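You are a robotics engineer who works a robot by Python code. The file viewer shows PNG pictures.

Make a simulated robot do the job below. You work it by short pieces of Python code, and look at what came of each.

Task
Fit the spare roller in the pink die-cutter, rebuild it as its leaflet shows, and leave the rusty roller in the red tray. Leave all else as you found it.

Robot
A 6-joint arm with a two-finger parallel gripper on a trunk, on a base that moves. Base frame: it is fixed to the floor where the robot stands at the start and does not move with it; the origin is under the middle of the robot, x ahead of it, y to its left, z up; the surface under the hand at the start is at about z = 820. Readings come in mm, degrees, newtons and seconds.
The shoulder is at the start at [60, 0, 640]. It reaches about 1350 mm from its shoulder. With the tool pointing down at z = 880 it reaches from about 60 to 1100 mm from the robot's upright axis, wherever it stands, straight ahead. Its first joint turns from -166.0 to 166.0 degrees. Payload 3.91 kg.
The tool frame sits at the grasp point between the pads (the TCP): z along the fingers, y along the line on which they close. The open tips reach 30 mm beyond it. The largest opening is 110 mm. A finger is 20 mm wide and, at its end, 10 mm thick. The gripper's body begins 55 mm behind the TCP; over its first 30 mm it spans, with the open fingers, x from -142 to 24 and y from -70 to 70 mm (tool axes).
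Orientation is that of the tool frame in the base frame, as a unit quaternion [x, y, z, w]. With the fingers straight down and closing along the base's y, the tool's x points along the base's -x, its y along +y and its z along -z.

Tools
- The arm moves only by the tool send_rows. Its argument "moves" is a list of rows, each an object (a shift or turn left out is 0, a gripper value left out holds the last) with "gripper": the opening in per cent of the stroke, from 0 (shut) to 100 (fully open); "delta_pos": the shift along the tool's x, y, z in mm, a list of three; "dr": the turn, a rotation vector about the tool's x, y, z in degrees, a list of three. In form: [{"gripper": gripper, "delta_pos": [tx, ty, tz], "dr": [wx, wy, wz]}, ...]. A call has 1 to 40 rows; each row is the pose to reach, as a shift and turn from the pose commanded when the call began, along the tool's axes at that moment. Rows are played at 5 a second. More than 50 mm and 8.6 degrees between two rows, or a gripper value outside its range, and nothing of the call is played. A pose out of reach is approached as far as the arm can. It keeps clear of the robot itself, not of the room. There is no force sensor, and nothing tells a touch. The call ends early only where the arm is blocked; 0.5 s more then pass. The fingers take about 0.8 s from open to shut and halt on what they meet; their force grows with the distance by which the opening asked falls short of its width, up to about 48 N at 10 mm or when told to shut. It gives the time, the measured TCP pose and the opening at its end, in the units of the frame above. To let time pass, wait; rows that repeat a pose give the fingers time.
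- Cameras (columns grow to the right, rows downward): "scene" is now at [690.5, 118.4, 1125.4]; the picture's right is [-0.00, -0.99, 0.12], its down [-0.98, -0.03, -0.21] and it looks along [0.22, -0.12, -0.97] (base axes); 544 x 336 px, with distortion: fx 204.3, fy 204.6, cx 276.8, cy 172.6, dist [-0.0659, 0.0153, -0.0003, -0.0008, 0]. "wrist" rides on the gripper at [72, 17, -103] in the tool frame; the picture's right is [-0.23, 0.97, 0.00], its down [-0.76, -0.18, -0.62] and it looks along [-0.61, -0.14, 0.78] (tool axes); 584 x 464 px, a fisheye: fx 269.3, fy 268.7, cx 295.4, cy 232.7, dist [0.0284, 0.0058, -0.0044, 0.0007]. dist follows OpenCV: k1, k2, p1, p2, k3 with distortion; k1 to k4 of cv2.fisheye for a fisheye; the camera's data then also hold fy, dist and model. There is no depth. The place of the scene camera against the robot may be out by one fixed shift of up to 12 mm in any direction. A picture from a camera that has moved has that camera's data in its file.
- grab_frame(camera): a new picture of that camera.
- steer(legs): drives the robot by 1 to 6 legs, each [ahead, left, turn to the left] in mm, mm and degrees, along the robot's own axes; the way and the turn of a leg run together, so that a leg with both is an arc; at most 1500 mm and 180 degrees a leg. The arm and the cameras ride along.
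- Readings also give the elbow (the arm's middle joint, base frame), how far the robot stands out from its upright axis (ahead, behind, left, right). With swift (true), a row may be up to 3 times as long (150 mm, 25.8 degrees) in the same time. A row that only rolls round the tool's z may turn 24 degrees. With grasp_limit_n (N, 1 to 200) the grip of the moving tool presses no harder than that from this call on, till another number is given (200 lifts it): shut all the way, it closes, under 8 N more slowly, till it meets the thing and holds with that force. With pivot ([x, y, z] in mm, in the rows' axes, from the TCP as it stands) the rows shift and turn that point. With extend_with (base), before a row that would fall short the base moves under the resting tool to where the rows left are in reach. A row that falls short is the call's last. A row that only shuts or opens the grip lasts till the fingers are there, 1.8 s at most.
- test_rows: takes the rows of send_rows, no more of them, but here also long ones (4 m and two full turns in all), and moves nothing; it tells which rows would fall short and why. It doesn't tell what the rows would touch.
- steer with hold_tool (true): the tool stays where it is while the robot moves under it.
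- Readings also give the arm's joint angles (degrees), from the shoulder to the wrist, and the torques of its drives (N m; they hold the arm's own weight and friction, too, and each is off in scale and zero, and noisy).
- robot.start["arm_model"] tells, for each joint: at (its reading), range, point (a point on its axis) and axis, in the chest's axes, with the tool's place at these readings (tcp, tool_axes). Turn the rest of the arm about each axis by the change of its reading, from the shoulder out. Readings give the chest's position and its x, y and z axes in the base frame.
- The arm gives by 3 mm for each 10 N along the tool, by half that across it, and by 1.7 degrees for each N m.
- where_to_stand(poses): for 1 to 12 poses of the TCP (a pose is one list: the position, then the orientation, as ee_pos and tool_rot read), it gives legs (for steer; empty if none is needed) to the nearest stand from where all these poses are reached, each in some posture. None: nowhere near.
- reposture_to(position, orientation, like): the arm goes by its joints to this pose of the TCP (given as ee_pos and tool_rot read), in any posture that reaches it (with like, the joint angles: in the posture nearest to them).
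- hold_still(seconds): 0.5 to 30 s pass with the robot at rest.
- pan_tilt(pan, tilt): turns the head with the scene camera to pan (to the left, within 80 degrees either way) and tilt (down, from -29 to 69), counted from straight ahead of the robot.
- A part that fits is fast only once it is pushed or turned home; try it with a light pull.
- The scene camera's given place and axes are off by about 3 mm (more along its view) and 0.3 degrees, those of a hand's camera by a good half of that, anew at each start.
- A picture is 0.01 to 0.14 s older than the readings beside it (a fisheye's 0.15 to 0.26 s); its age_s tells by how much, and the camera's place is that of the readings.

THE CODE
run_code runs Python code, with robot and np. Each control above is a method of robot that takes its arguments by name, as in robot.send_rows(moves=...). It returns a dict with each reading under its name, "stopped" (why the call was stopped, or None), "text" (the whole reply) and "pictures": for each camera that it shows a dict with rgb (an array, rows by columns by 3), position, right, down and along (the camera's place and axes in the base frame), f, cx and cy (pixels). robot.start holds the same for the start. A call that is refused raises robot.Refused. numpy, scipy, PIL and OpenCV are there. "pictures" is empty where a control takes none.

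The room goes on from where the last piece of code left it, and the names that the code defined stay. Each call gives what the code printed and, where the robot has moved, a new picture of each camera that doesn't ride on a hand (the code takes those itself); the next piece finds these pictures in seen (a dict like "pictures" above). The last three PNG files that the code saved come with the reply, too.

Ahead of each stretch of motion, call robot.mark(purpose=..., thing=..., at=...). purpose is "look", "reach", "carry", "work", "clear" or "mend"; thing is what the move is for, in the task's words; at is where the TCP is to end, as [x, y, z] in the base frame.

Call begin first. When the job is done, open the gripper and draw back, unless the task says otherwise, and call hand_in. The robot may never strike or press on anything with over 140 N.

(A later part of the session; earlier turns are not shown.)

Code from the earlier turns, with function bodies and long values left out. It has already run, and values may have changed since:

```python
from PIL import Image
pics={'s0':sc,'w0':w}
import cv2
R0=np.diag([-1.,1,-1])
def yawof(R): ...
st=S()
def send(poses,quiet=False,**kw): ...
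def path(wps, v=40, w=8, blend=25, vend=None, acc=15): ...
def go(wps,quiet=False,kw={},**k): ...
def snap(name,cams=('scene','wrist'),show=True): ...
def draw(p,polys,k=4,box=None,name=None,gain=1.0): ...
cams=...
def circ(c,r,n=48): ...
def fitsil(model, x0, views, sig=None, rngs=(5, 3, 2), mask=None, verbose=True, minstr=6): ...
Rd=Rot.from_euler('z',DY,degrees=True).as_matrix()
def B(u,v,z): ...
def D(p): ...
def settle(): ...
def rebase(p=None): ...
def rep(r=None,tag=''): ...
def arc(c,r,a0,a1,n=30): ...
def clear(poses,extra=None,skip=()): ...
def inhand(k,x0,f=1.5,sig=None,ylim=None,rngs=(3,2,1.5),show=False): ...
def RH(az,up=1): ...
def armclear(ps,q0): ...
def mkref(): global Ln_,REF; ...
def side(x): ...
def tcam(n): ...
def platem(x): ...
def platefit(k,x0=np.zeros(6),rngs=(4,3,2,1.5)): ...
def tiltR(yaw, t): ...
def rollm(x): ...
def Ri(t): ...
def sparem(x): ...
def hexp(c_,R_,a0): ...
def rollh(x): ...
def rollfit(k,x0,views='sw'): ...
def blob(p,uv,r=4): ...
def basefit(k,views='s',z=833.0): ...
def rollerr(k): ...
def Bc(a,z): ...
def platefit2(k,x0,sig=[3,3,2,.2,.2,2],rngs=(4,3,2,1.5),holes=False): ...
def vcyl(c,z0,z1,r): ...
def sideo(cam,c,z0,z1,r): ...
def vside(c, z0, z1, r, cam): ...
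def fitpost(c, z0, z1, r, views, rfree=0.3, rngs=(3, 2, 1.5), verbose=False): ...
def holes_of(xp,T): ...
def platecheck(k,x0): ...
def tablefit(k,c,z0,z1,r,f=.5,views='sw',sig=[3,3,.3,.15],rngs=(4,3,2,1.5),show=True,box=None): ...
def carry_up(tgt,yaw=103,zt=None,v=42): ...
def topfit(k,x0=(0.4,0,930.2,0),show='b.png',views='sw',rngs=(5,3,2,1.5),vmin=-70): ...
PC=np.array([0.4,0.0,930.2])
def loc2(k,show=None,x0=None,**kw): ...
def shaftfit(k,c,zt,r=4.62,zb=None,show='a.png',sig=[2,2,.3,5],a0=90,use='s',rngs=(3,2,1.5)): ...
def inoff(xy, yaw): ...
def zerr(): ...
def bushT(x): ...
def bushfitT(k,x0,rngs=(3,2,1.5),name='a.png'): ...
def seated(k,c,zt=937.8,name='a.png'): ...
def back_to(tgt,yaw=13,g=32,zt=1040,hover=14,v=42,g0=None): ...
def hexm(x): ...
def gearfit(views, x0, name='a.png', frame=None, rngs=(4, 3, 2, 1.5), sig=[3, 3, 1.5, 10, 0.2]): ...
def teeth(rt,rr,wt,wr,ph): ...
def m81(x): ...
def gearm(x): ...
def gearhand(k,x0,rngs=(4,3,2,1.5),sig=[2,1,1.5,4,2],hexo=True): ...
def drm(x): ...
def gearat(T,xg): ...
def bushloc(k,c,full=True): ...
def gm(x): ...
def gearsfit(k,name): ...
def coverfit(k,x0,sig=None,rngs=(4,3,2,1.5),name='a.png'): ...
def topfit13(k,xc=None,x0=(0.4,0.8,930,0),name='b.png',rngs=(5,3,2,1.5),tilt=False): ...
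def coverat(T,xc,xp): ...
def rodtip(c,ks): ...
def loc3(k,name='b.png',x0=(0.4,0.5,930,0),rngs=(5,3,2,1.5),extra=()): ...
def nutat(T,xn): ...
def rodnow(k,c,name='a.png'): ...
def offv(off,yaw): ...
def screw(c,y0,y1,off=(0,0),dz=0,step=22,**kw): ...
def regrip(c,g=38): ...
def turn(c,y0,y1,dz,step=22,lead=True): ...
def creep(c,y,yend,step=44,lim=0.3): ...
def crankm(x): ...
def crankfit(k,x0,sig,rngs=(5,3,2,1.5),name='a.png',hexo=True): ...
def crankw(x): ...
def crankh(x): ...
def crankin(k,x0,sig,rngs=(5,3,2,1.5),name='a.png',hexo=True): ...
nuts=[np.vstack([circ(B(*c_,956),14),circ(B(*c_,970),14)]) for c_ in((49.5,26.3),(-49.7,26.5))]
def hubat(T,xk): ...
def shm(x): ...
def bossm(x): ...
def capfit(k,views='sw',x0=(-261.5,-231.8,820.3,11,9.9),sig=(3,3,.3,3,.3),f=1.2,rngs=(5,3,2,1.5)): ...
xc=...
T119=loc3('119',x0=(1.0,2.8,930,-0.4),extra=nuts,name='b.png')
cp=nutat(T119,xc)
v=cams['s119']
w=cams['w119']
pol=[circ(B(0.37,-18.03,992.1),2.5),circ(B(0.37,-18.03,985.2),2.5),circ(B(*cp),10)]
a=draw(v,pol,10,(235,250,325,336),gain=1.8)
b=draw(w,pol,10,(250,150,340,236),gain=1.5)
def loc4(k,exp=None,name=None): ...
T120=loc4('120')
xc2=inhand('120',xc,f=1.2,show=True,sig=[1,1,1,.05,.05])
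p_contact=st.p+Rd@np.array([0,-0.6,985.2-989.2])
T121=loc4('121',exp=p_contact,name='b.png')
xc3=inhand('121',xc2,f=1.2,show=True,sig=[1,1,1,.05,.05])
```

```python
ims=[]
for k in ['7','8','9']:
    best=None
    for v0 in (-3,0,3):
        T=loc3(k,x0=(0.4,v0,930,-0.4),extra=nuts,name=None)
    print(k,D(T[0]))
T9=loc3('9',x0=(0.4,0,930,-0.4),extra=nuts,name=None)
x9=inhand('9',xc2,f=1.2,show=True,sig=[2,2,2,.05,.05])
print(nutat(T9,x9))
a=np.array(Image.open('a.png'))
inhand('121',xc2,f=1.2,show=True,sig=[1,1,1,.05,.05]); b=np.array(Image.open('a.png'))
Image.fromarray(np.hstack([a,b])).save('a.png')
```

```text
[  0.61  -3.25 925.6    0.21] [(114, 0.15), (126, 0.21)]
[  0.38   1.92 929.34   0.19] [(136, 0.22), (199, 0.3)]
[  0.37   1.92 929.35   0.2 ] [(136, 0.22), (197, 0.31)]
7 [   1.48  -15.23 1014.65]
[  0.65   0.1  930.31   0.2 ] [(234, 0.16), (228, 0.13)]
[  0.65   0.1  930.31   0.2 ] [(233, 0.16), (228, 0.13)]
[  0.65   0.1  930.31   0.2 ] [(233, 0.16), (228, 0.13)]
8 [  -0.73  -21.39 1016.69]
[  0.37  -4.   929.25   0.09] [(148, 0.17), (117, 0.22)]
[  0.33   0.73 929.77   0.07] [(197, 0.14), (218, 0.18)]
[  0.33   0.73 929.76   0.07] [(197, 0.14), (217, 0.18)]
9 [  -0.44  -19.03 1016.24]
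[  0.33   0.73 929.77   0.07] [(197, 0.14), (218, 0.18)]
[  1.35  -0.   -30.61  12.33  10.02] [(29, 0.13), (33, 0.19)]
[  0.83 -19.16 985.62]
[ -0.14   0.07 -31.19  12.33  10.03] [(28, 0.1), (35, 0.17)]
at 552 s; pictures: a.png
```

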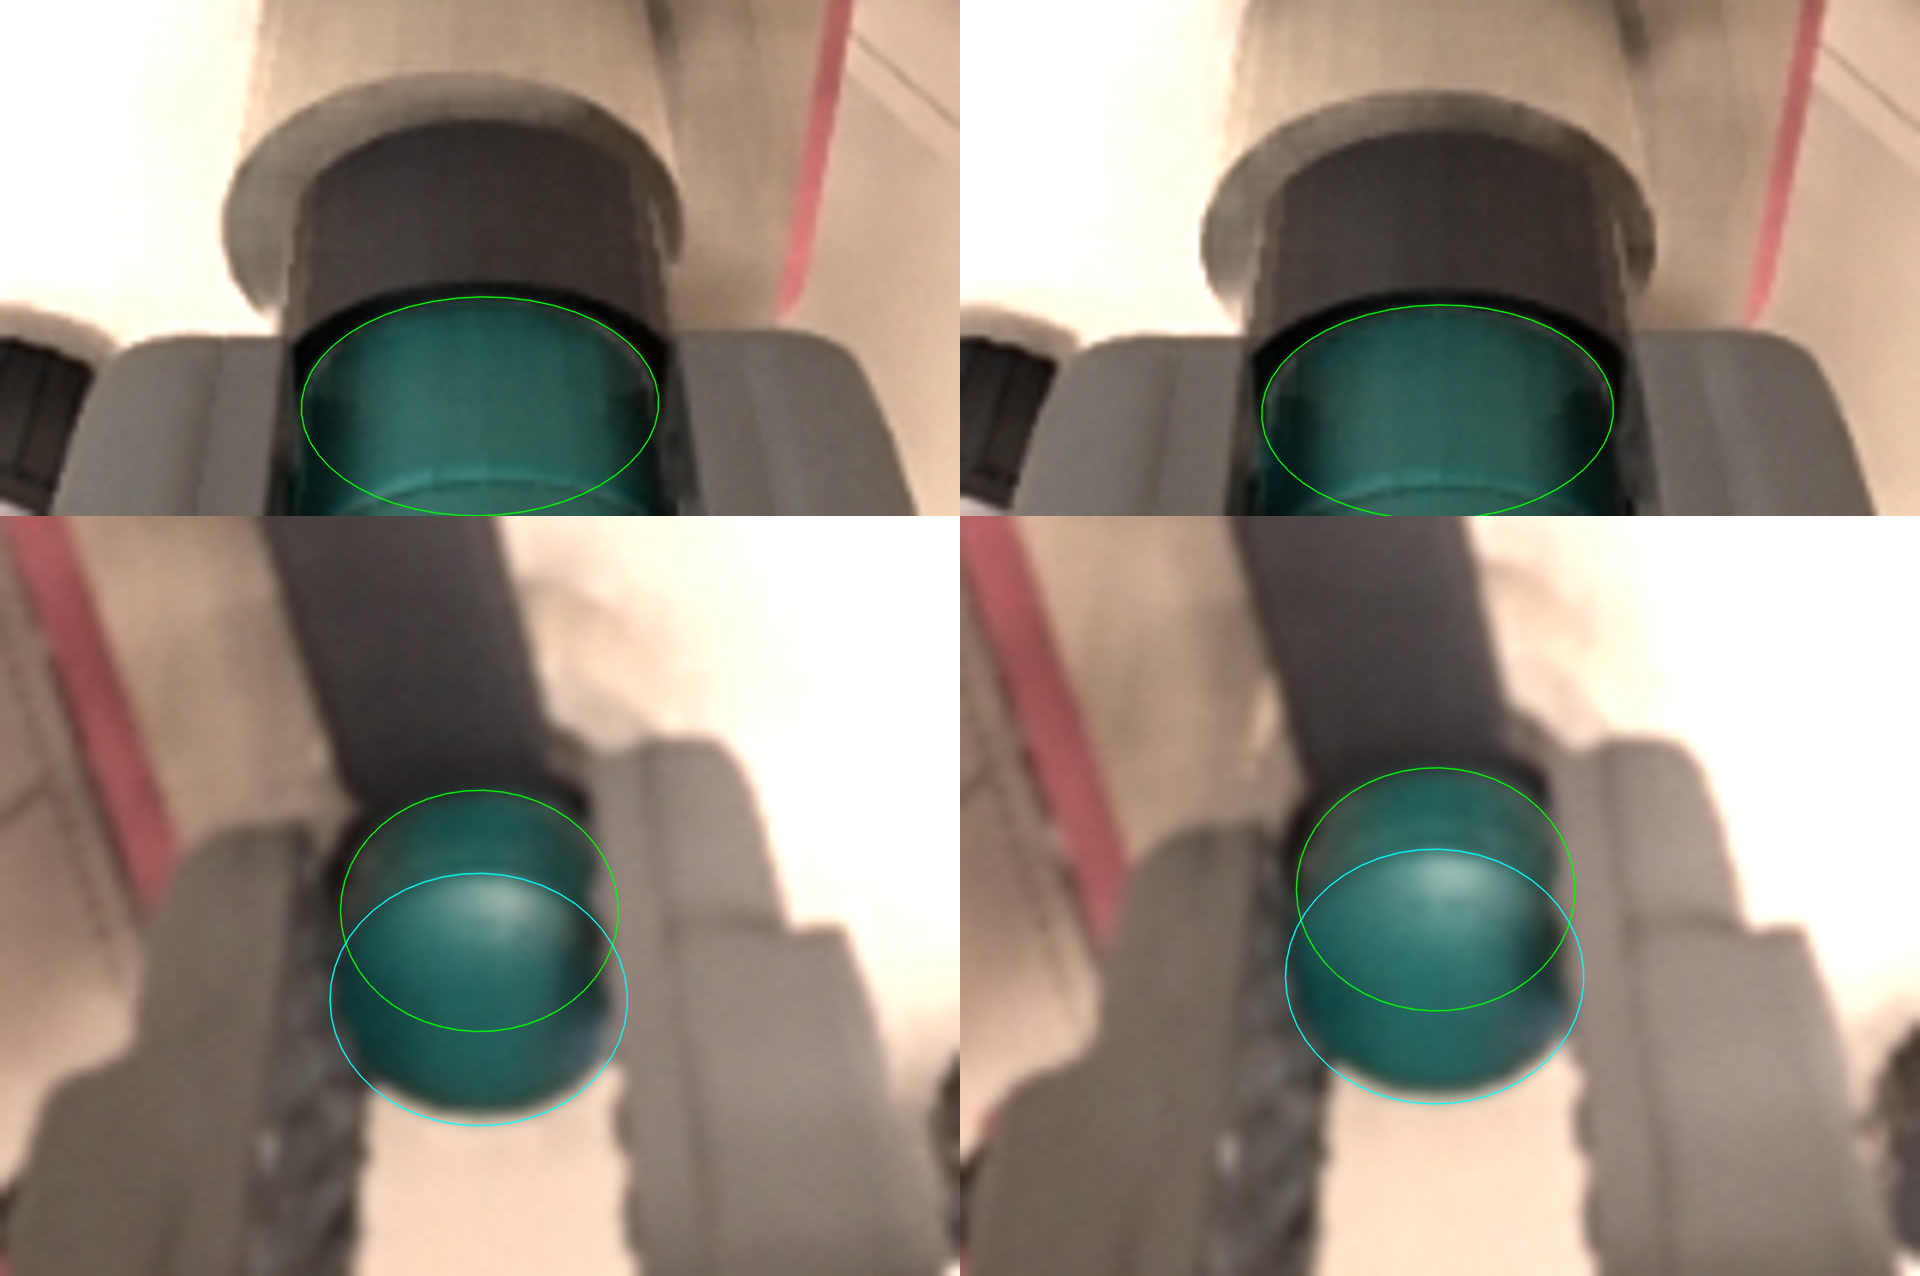

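```python
pz=T121[0].copy()
go([(np.array([st.p[0],st.p[1],pz[2]+2.6]),None,None)],v=3,acc=3,vend=1.5)
settle(); rep()
snap('122',show=False)
T122=loc4('122',exp=pz)
xc4=inhand('122',xc2,f=1.2,show=True,sig=[1,1,1,.05,.05])
print(D(st.p),D(T122[0]),nutat(T122,xc4))
```

```text
t 553.0 uvz [   1.1  -17.2 1017.6] err [ 0.4  0.4 -1.8] pure [-1.5 -0.   0.1] yaw 13.0 rerr [-0.01  0.11 -0.03] open 18.7 q [-11.4, 11.9, 0.0, 81.3, 0.0, 86.6, -1.7] tq [-1.89, -39.26, -0.76, -22.9, -0.04, -0.13, 0.11] 
 t 553.5 uvz [   1.   -17.2 1017.6] err [ 0.3  0.4 -1.8] pure [-1.6 -0.   0.1] yaw 13.0 rerr [-0.01  0.11 -0.03] open 18.7 q [-11.4, 11.9, 0.0, 81.3, 0.0, 86.6, -1.6] tq [-1.1, -39.44, 0.09, -23.72, -0.05, -0.17, 0.04] 
[  0.74  -0.17 929.96  -0.5 ] [(215, 0.17), (219, 0.16)]
[ -0.13   0.06 -31.17  12.33  10.03] [(28, 0.1), (35, 0.15)]
[   0.67  -17.65 1019.39] [   0.63  -17.03 1017.84] [  0.44 -16.96 986.67]
at 554 s; pictures: scene, a.png
```

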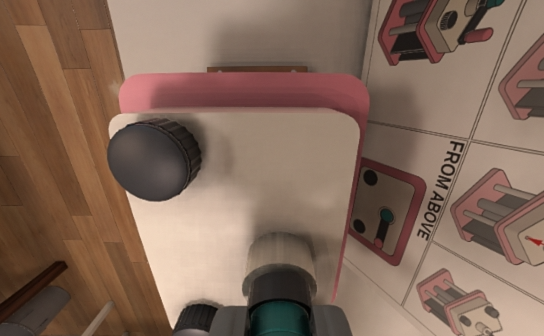

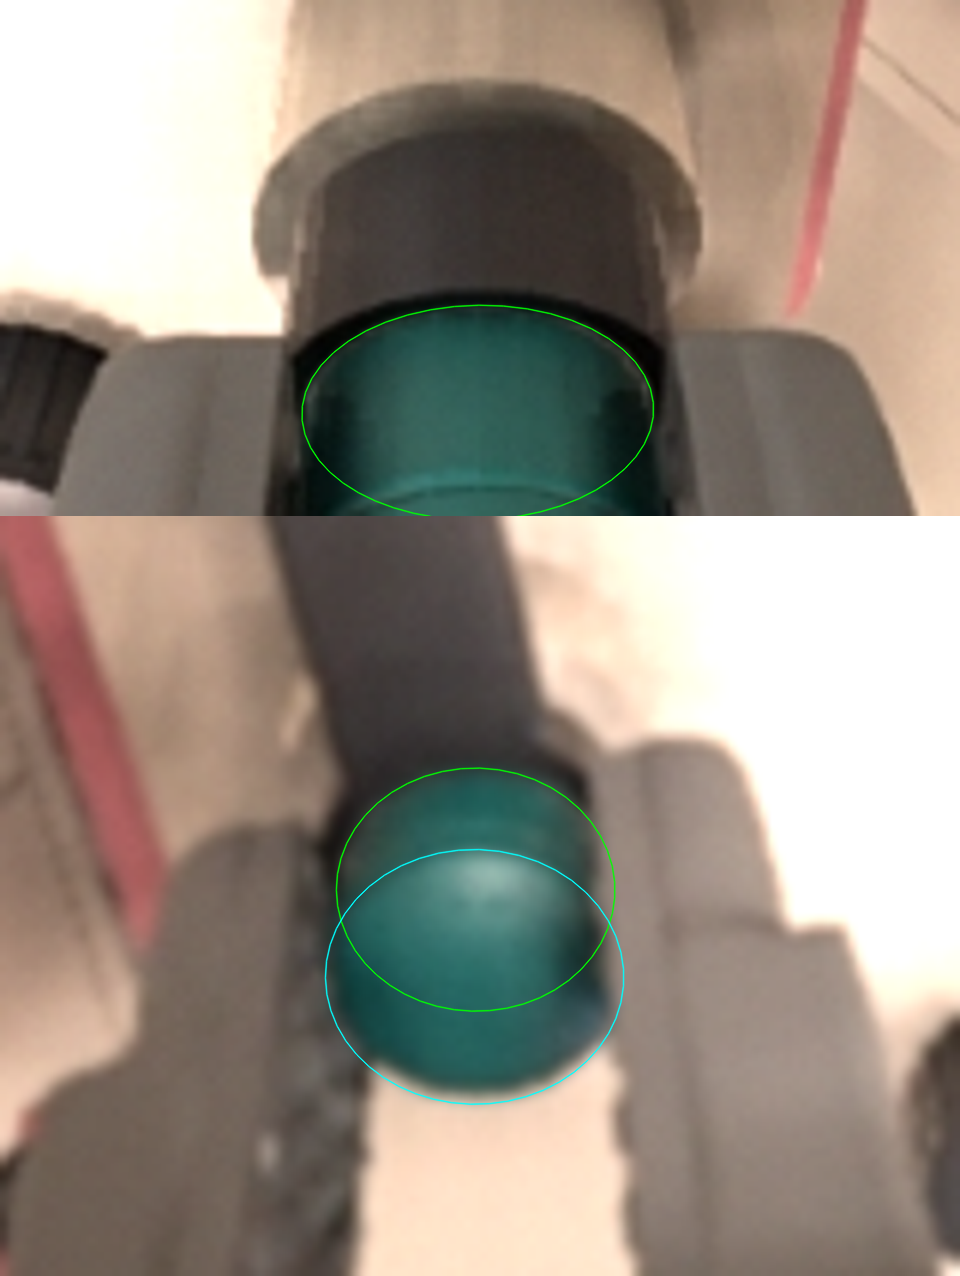

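```python
robot.mark(purpose='clear',thing='cap',at=[float(x) for x in B(-60,-18,1120)])
pn=np.array([st.p[0],st.p[1],pz[2]-0.8])
send([((st.p+pn)/2,st.R,0),(pn,st.R,0),(pn,st.R,36/1.1)])
snap('123',show=False)
T123=loc4('123',exp=pz)
def capon(k,T):
    x=inhand(k,np.r_[R0@T[1].T@(B(0.3,-18,985.3)-T[0]),12.33,10.0],f=1.2,show=True,sig=[2,2,2,.02,.02],ylim=11)
    im=np.array(Image.open('a.png'))
    vs=[cams['s'+k]]
    xb=fitsil(lambda x:[(arc(B(x[0],x[1],956.4),x[2],-50,50),'curve'),(arc(B(x[0],x[1],974.6),x[2],-70,70),'curve')],[0.3,-18,14.7],vs,sig=[1,1,.05],rngs=(3,2,1.5),minstr=2)
    print(k,'cap',nutat(T,x),'boss',xb.round(2)); return im
T8=loc3('8',x0=(0.6,0,930,0.2),extra=nuts,name=None)
Image.fromarray(np.hstack([capon('8',T8),capon('123',T123)])).save('a.png')
```

```text
t 554.6 uvz [   1.6  -17.6 1016.9] err [ 0.9 -0.   0.9] pure [-1.  -0.5  2.8] yaw 13.0 rerr [-0.01  0.11 -0.03] open 35.5 q [-11.3, 12.0, 0.0, 81.3, 0.0, 86.6, -1.7] tq [-1.77, -35.55, -0.7, -21.01, -0.17, -0.2, -0.01] 
[  1.26   0.59 929.68  -0.54] [(197, 0.2), (222, 0.19)]
[  0.65   0.1  930.31   0.2 ] [(234, 0.15), (228, 0.13)]
[  1.38   3.62 -30.95  12.33  10.  ] [(38, 0.17), (44, 0.26)]
[  0.56 -17.27  14.71] [(27, 0.24), (44, 0.12)]
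8 cap [  0.64 -17.9  985.73] boss [  0.56 -17.27  14.71]
[ -0.65   0.6  -31.69  12.33  10.  ] [(47, 0.2), (58, 0.29)]
[ -0.62 -17.01  14.71] [(25, 0.26), (43, 0.15)]
123 cap [  0.01 -17.64 985.73] boss [ -0.62 -17.01  14.71]
at 555 s; pictures: scene, a.png
```

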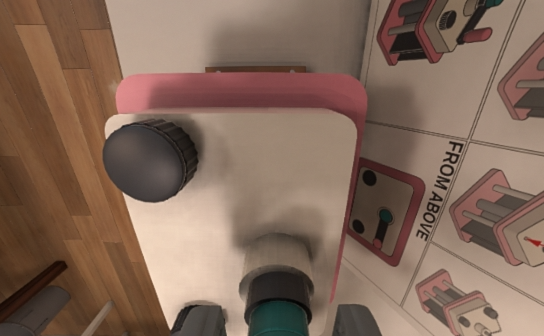

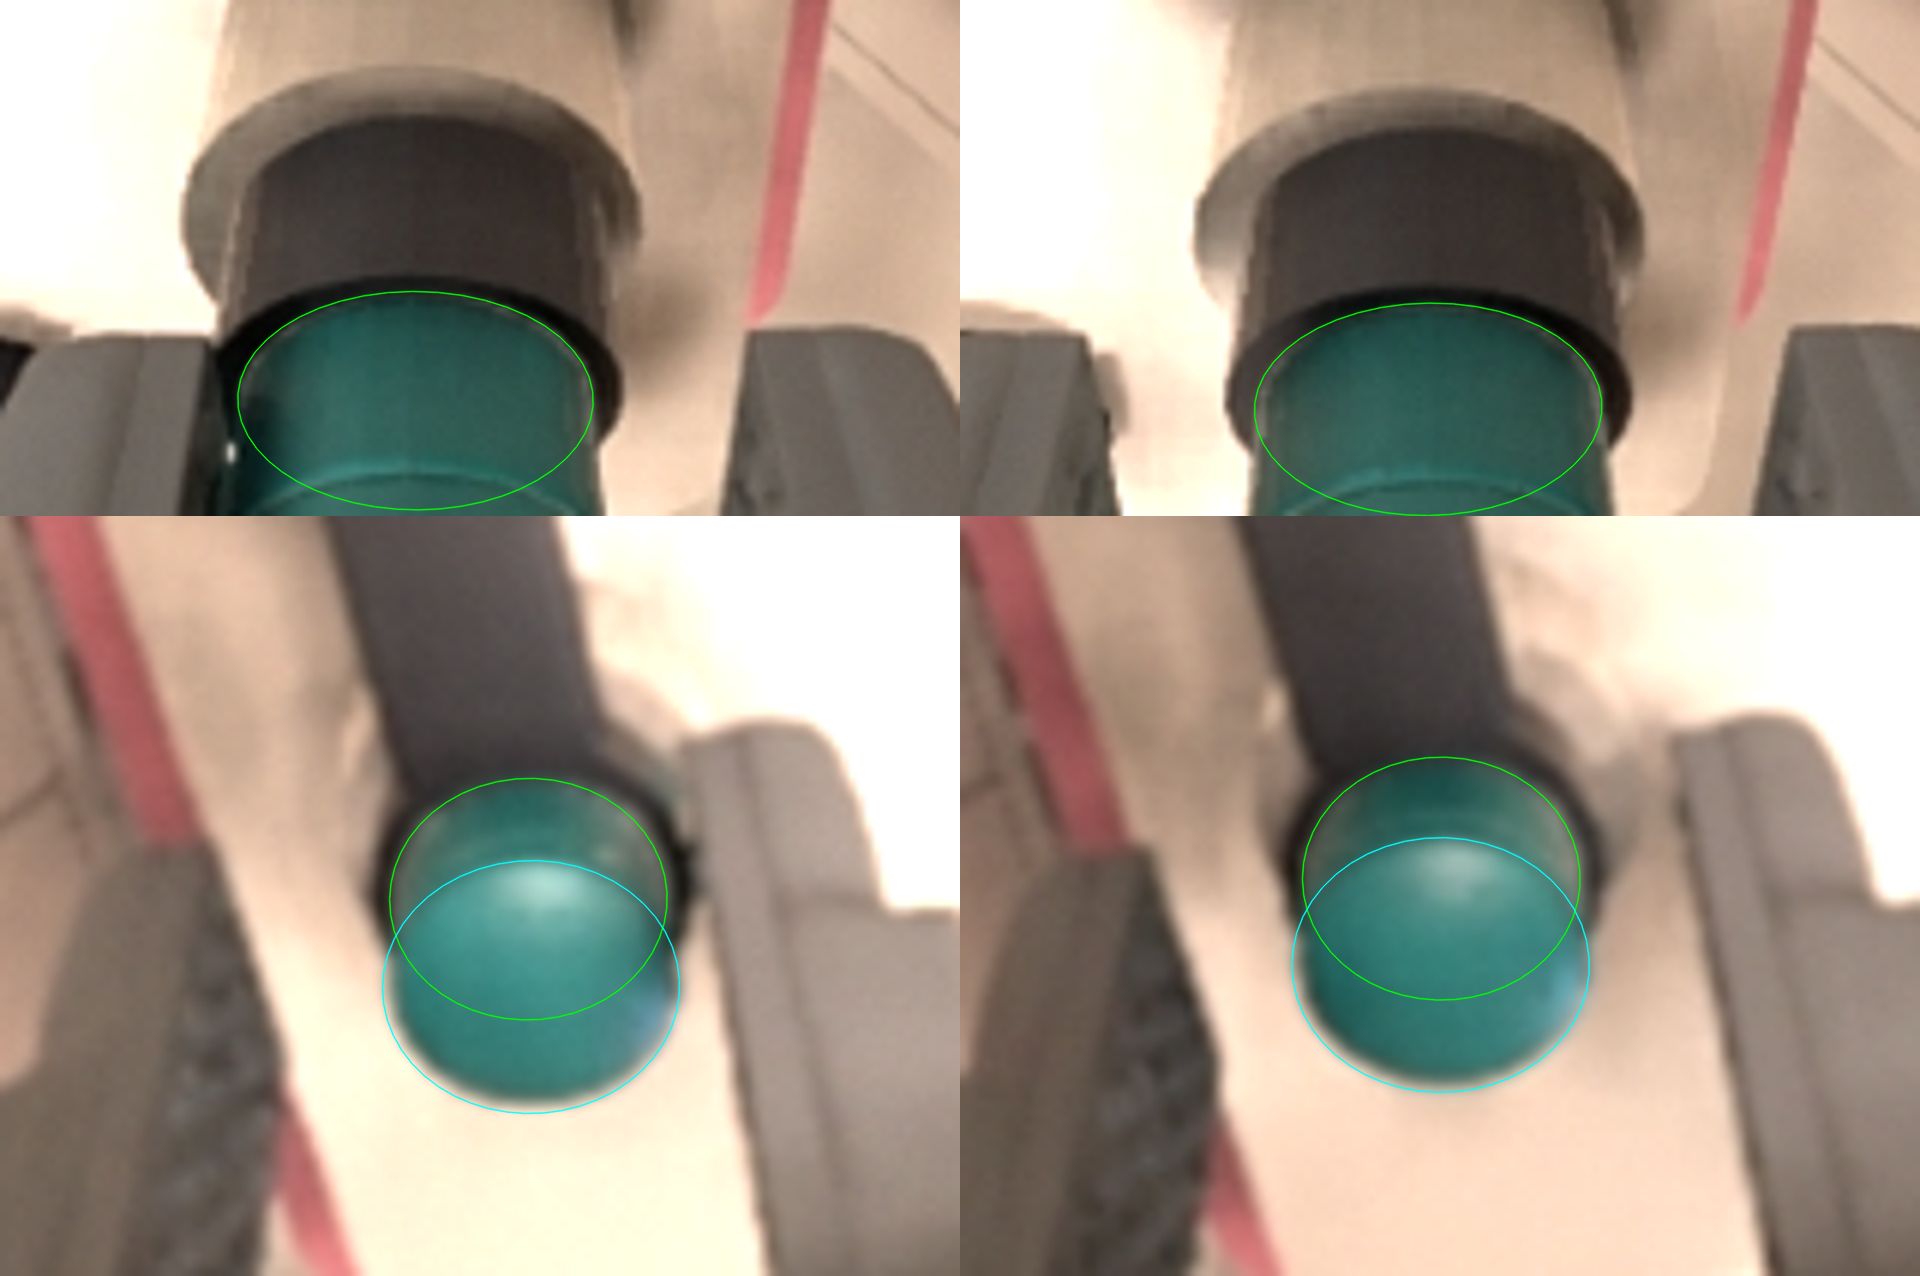

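```python
rebase(T123[0])
robot.mark(purpose='clear',thing='die-cutter',at=[float(x) for x in B(-204,18,1105)])
wps=[(B(0.5,-18,1095),None,60),(B(-204,18,1105),None,110)]
ps=path(wps,v=40,blend=30); print(clear(ps[1:]))
send(ps)
settle()
snap('124')
print(D(pics['s3']['tcp'][0]),yawof(pics['s3']['tcp'][1]))
Image.fromarray(np.hstack([cv2.resize(pics[k]['rgb'],None,fx=1.7,fy=1.7,interpolation=cv2.INTER_CUBIC) for k in ('w3','w124')])).save('a.png')
```

```text
[(('fing', 'shaft'), 43), (('fing', 'handle'), 43), (('fing', 'crank'), 50), (('fing', 'boss'), 58), (('fing', 'nutF'), 67), (('fing', 'nutN'), 67)]
 t 556.8 uvz [-204.9   17.9 1098.8] err [-0.9 -0.1 -6.2] pure [-2.8 -1.1 -2.9] yaw 13.0 rerr [ 0.13 -0.1  -0.03] open 109.9 q [-14.5, -7.5, 0.0, 94.7, 0.2, 92.5, 1.5] tq [-0.47, -14.87, 0.03, -21.4, 0.02, -0.11, -0.05] 
[-204.51   18.25 1089.3 ] -0.0
at 557 s; pictures: scene, s.png, w.png, a.png
```

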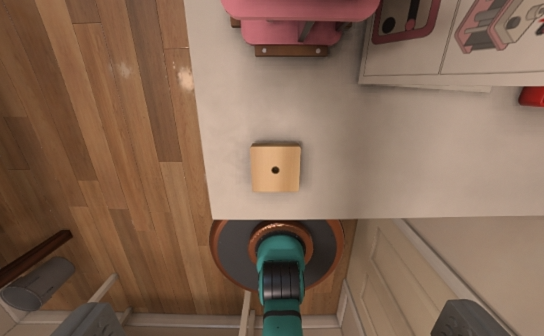

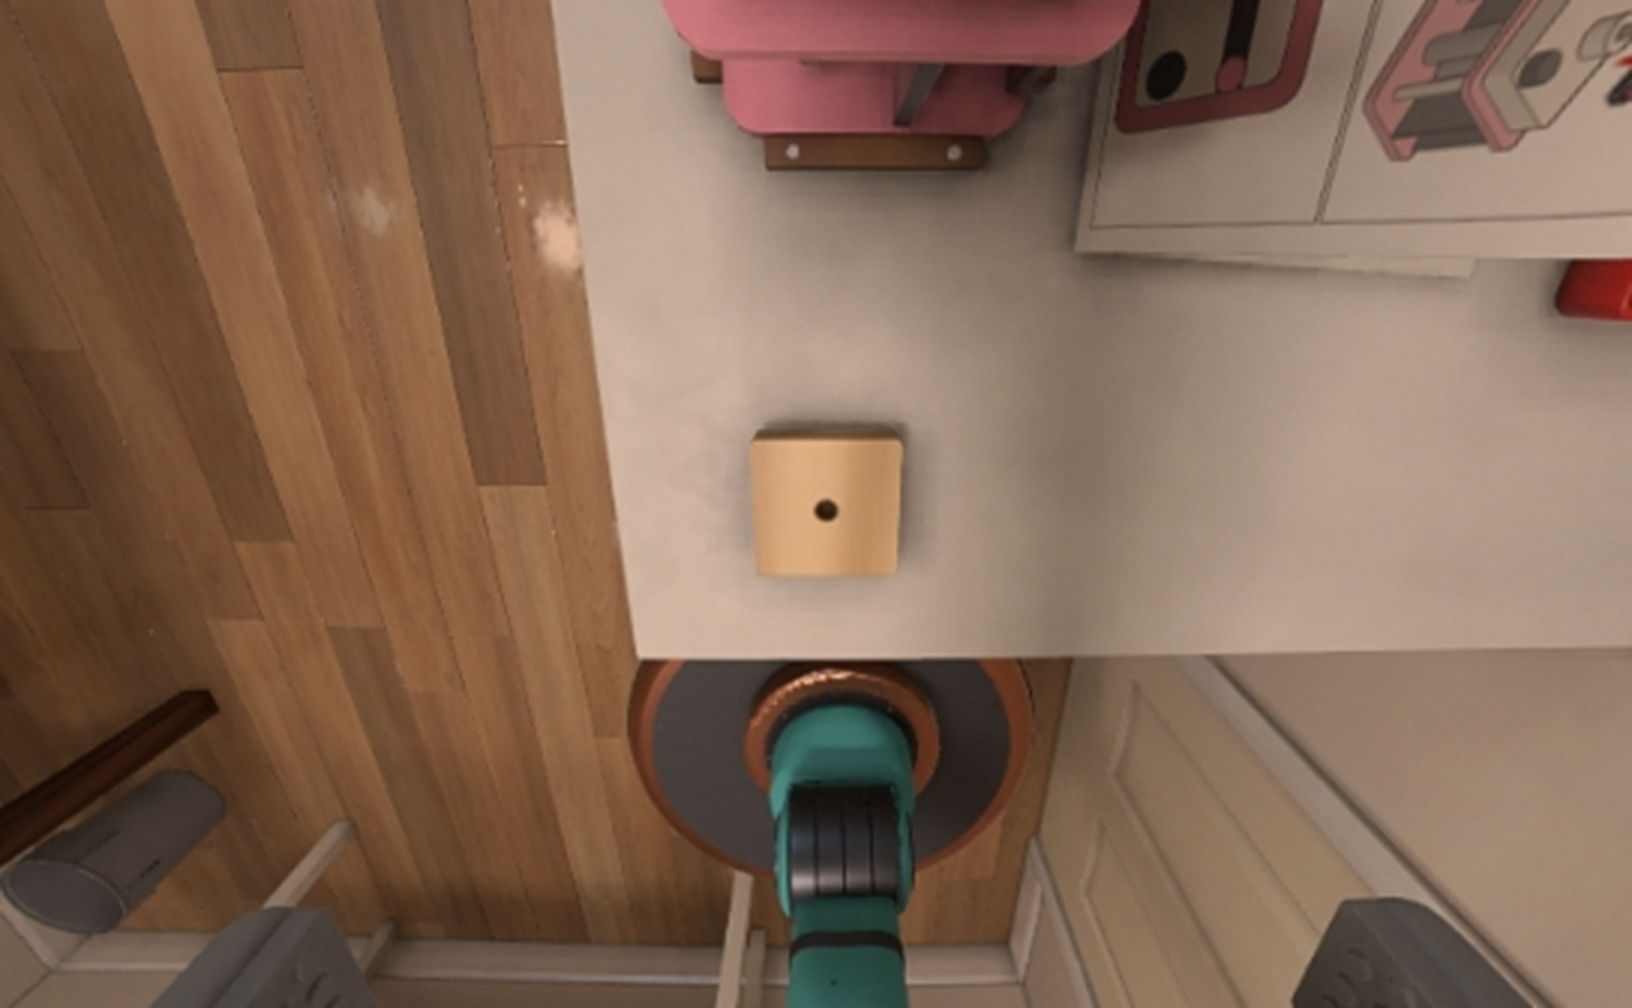

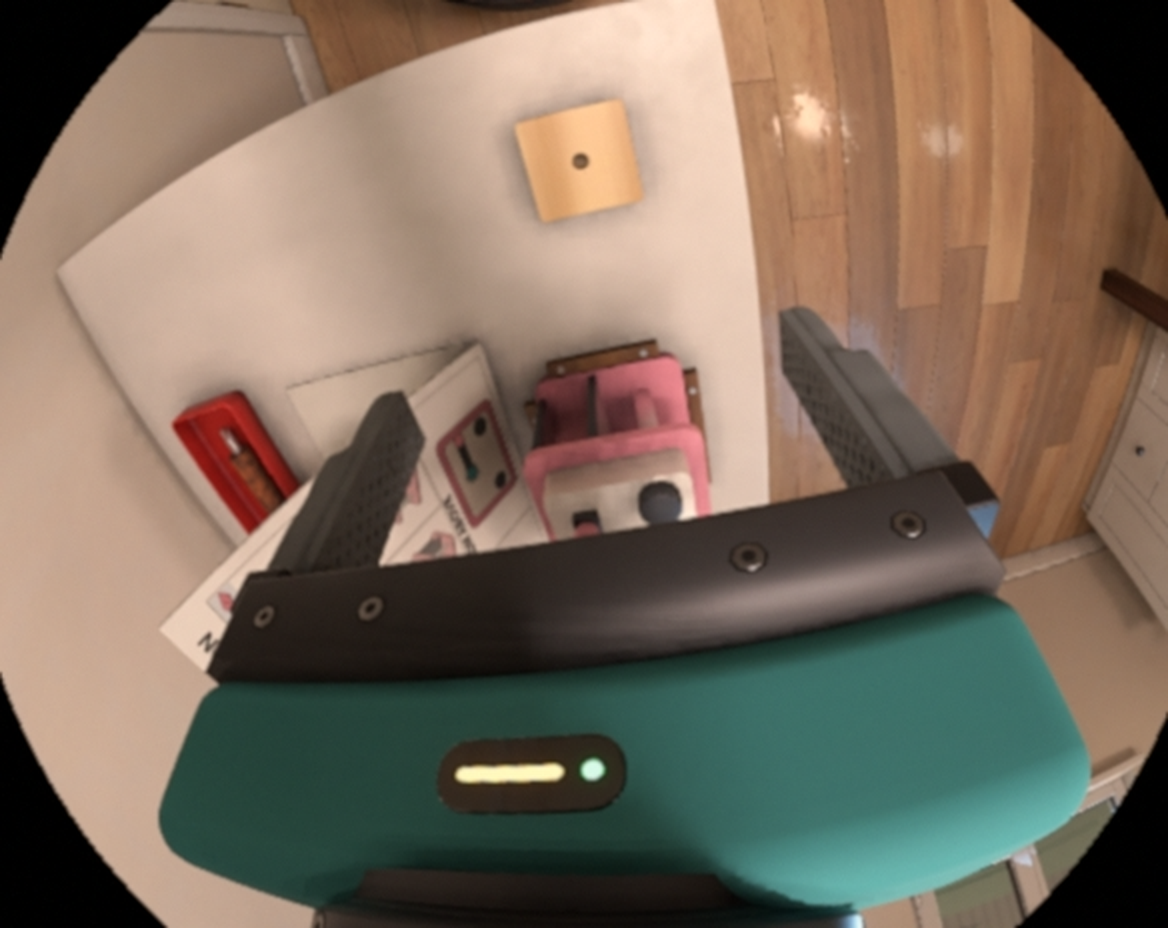

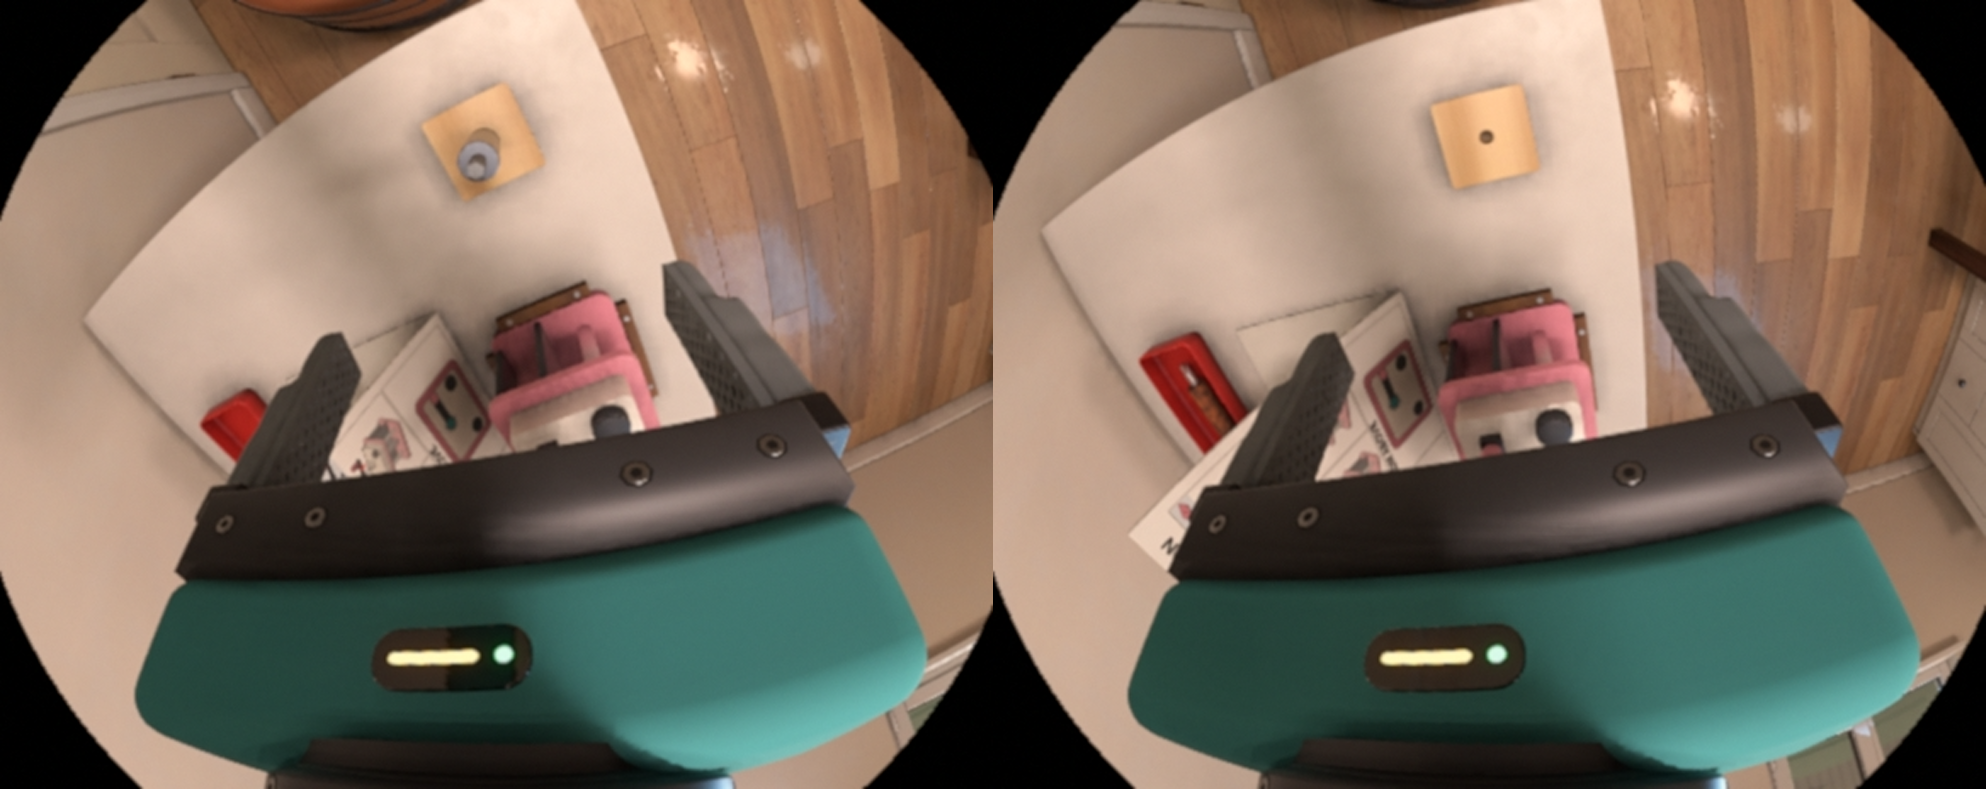

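Request:
hand_in()

```text
Handed in.
```

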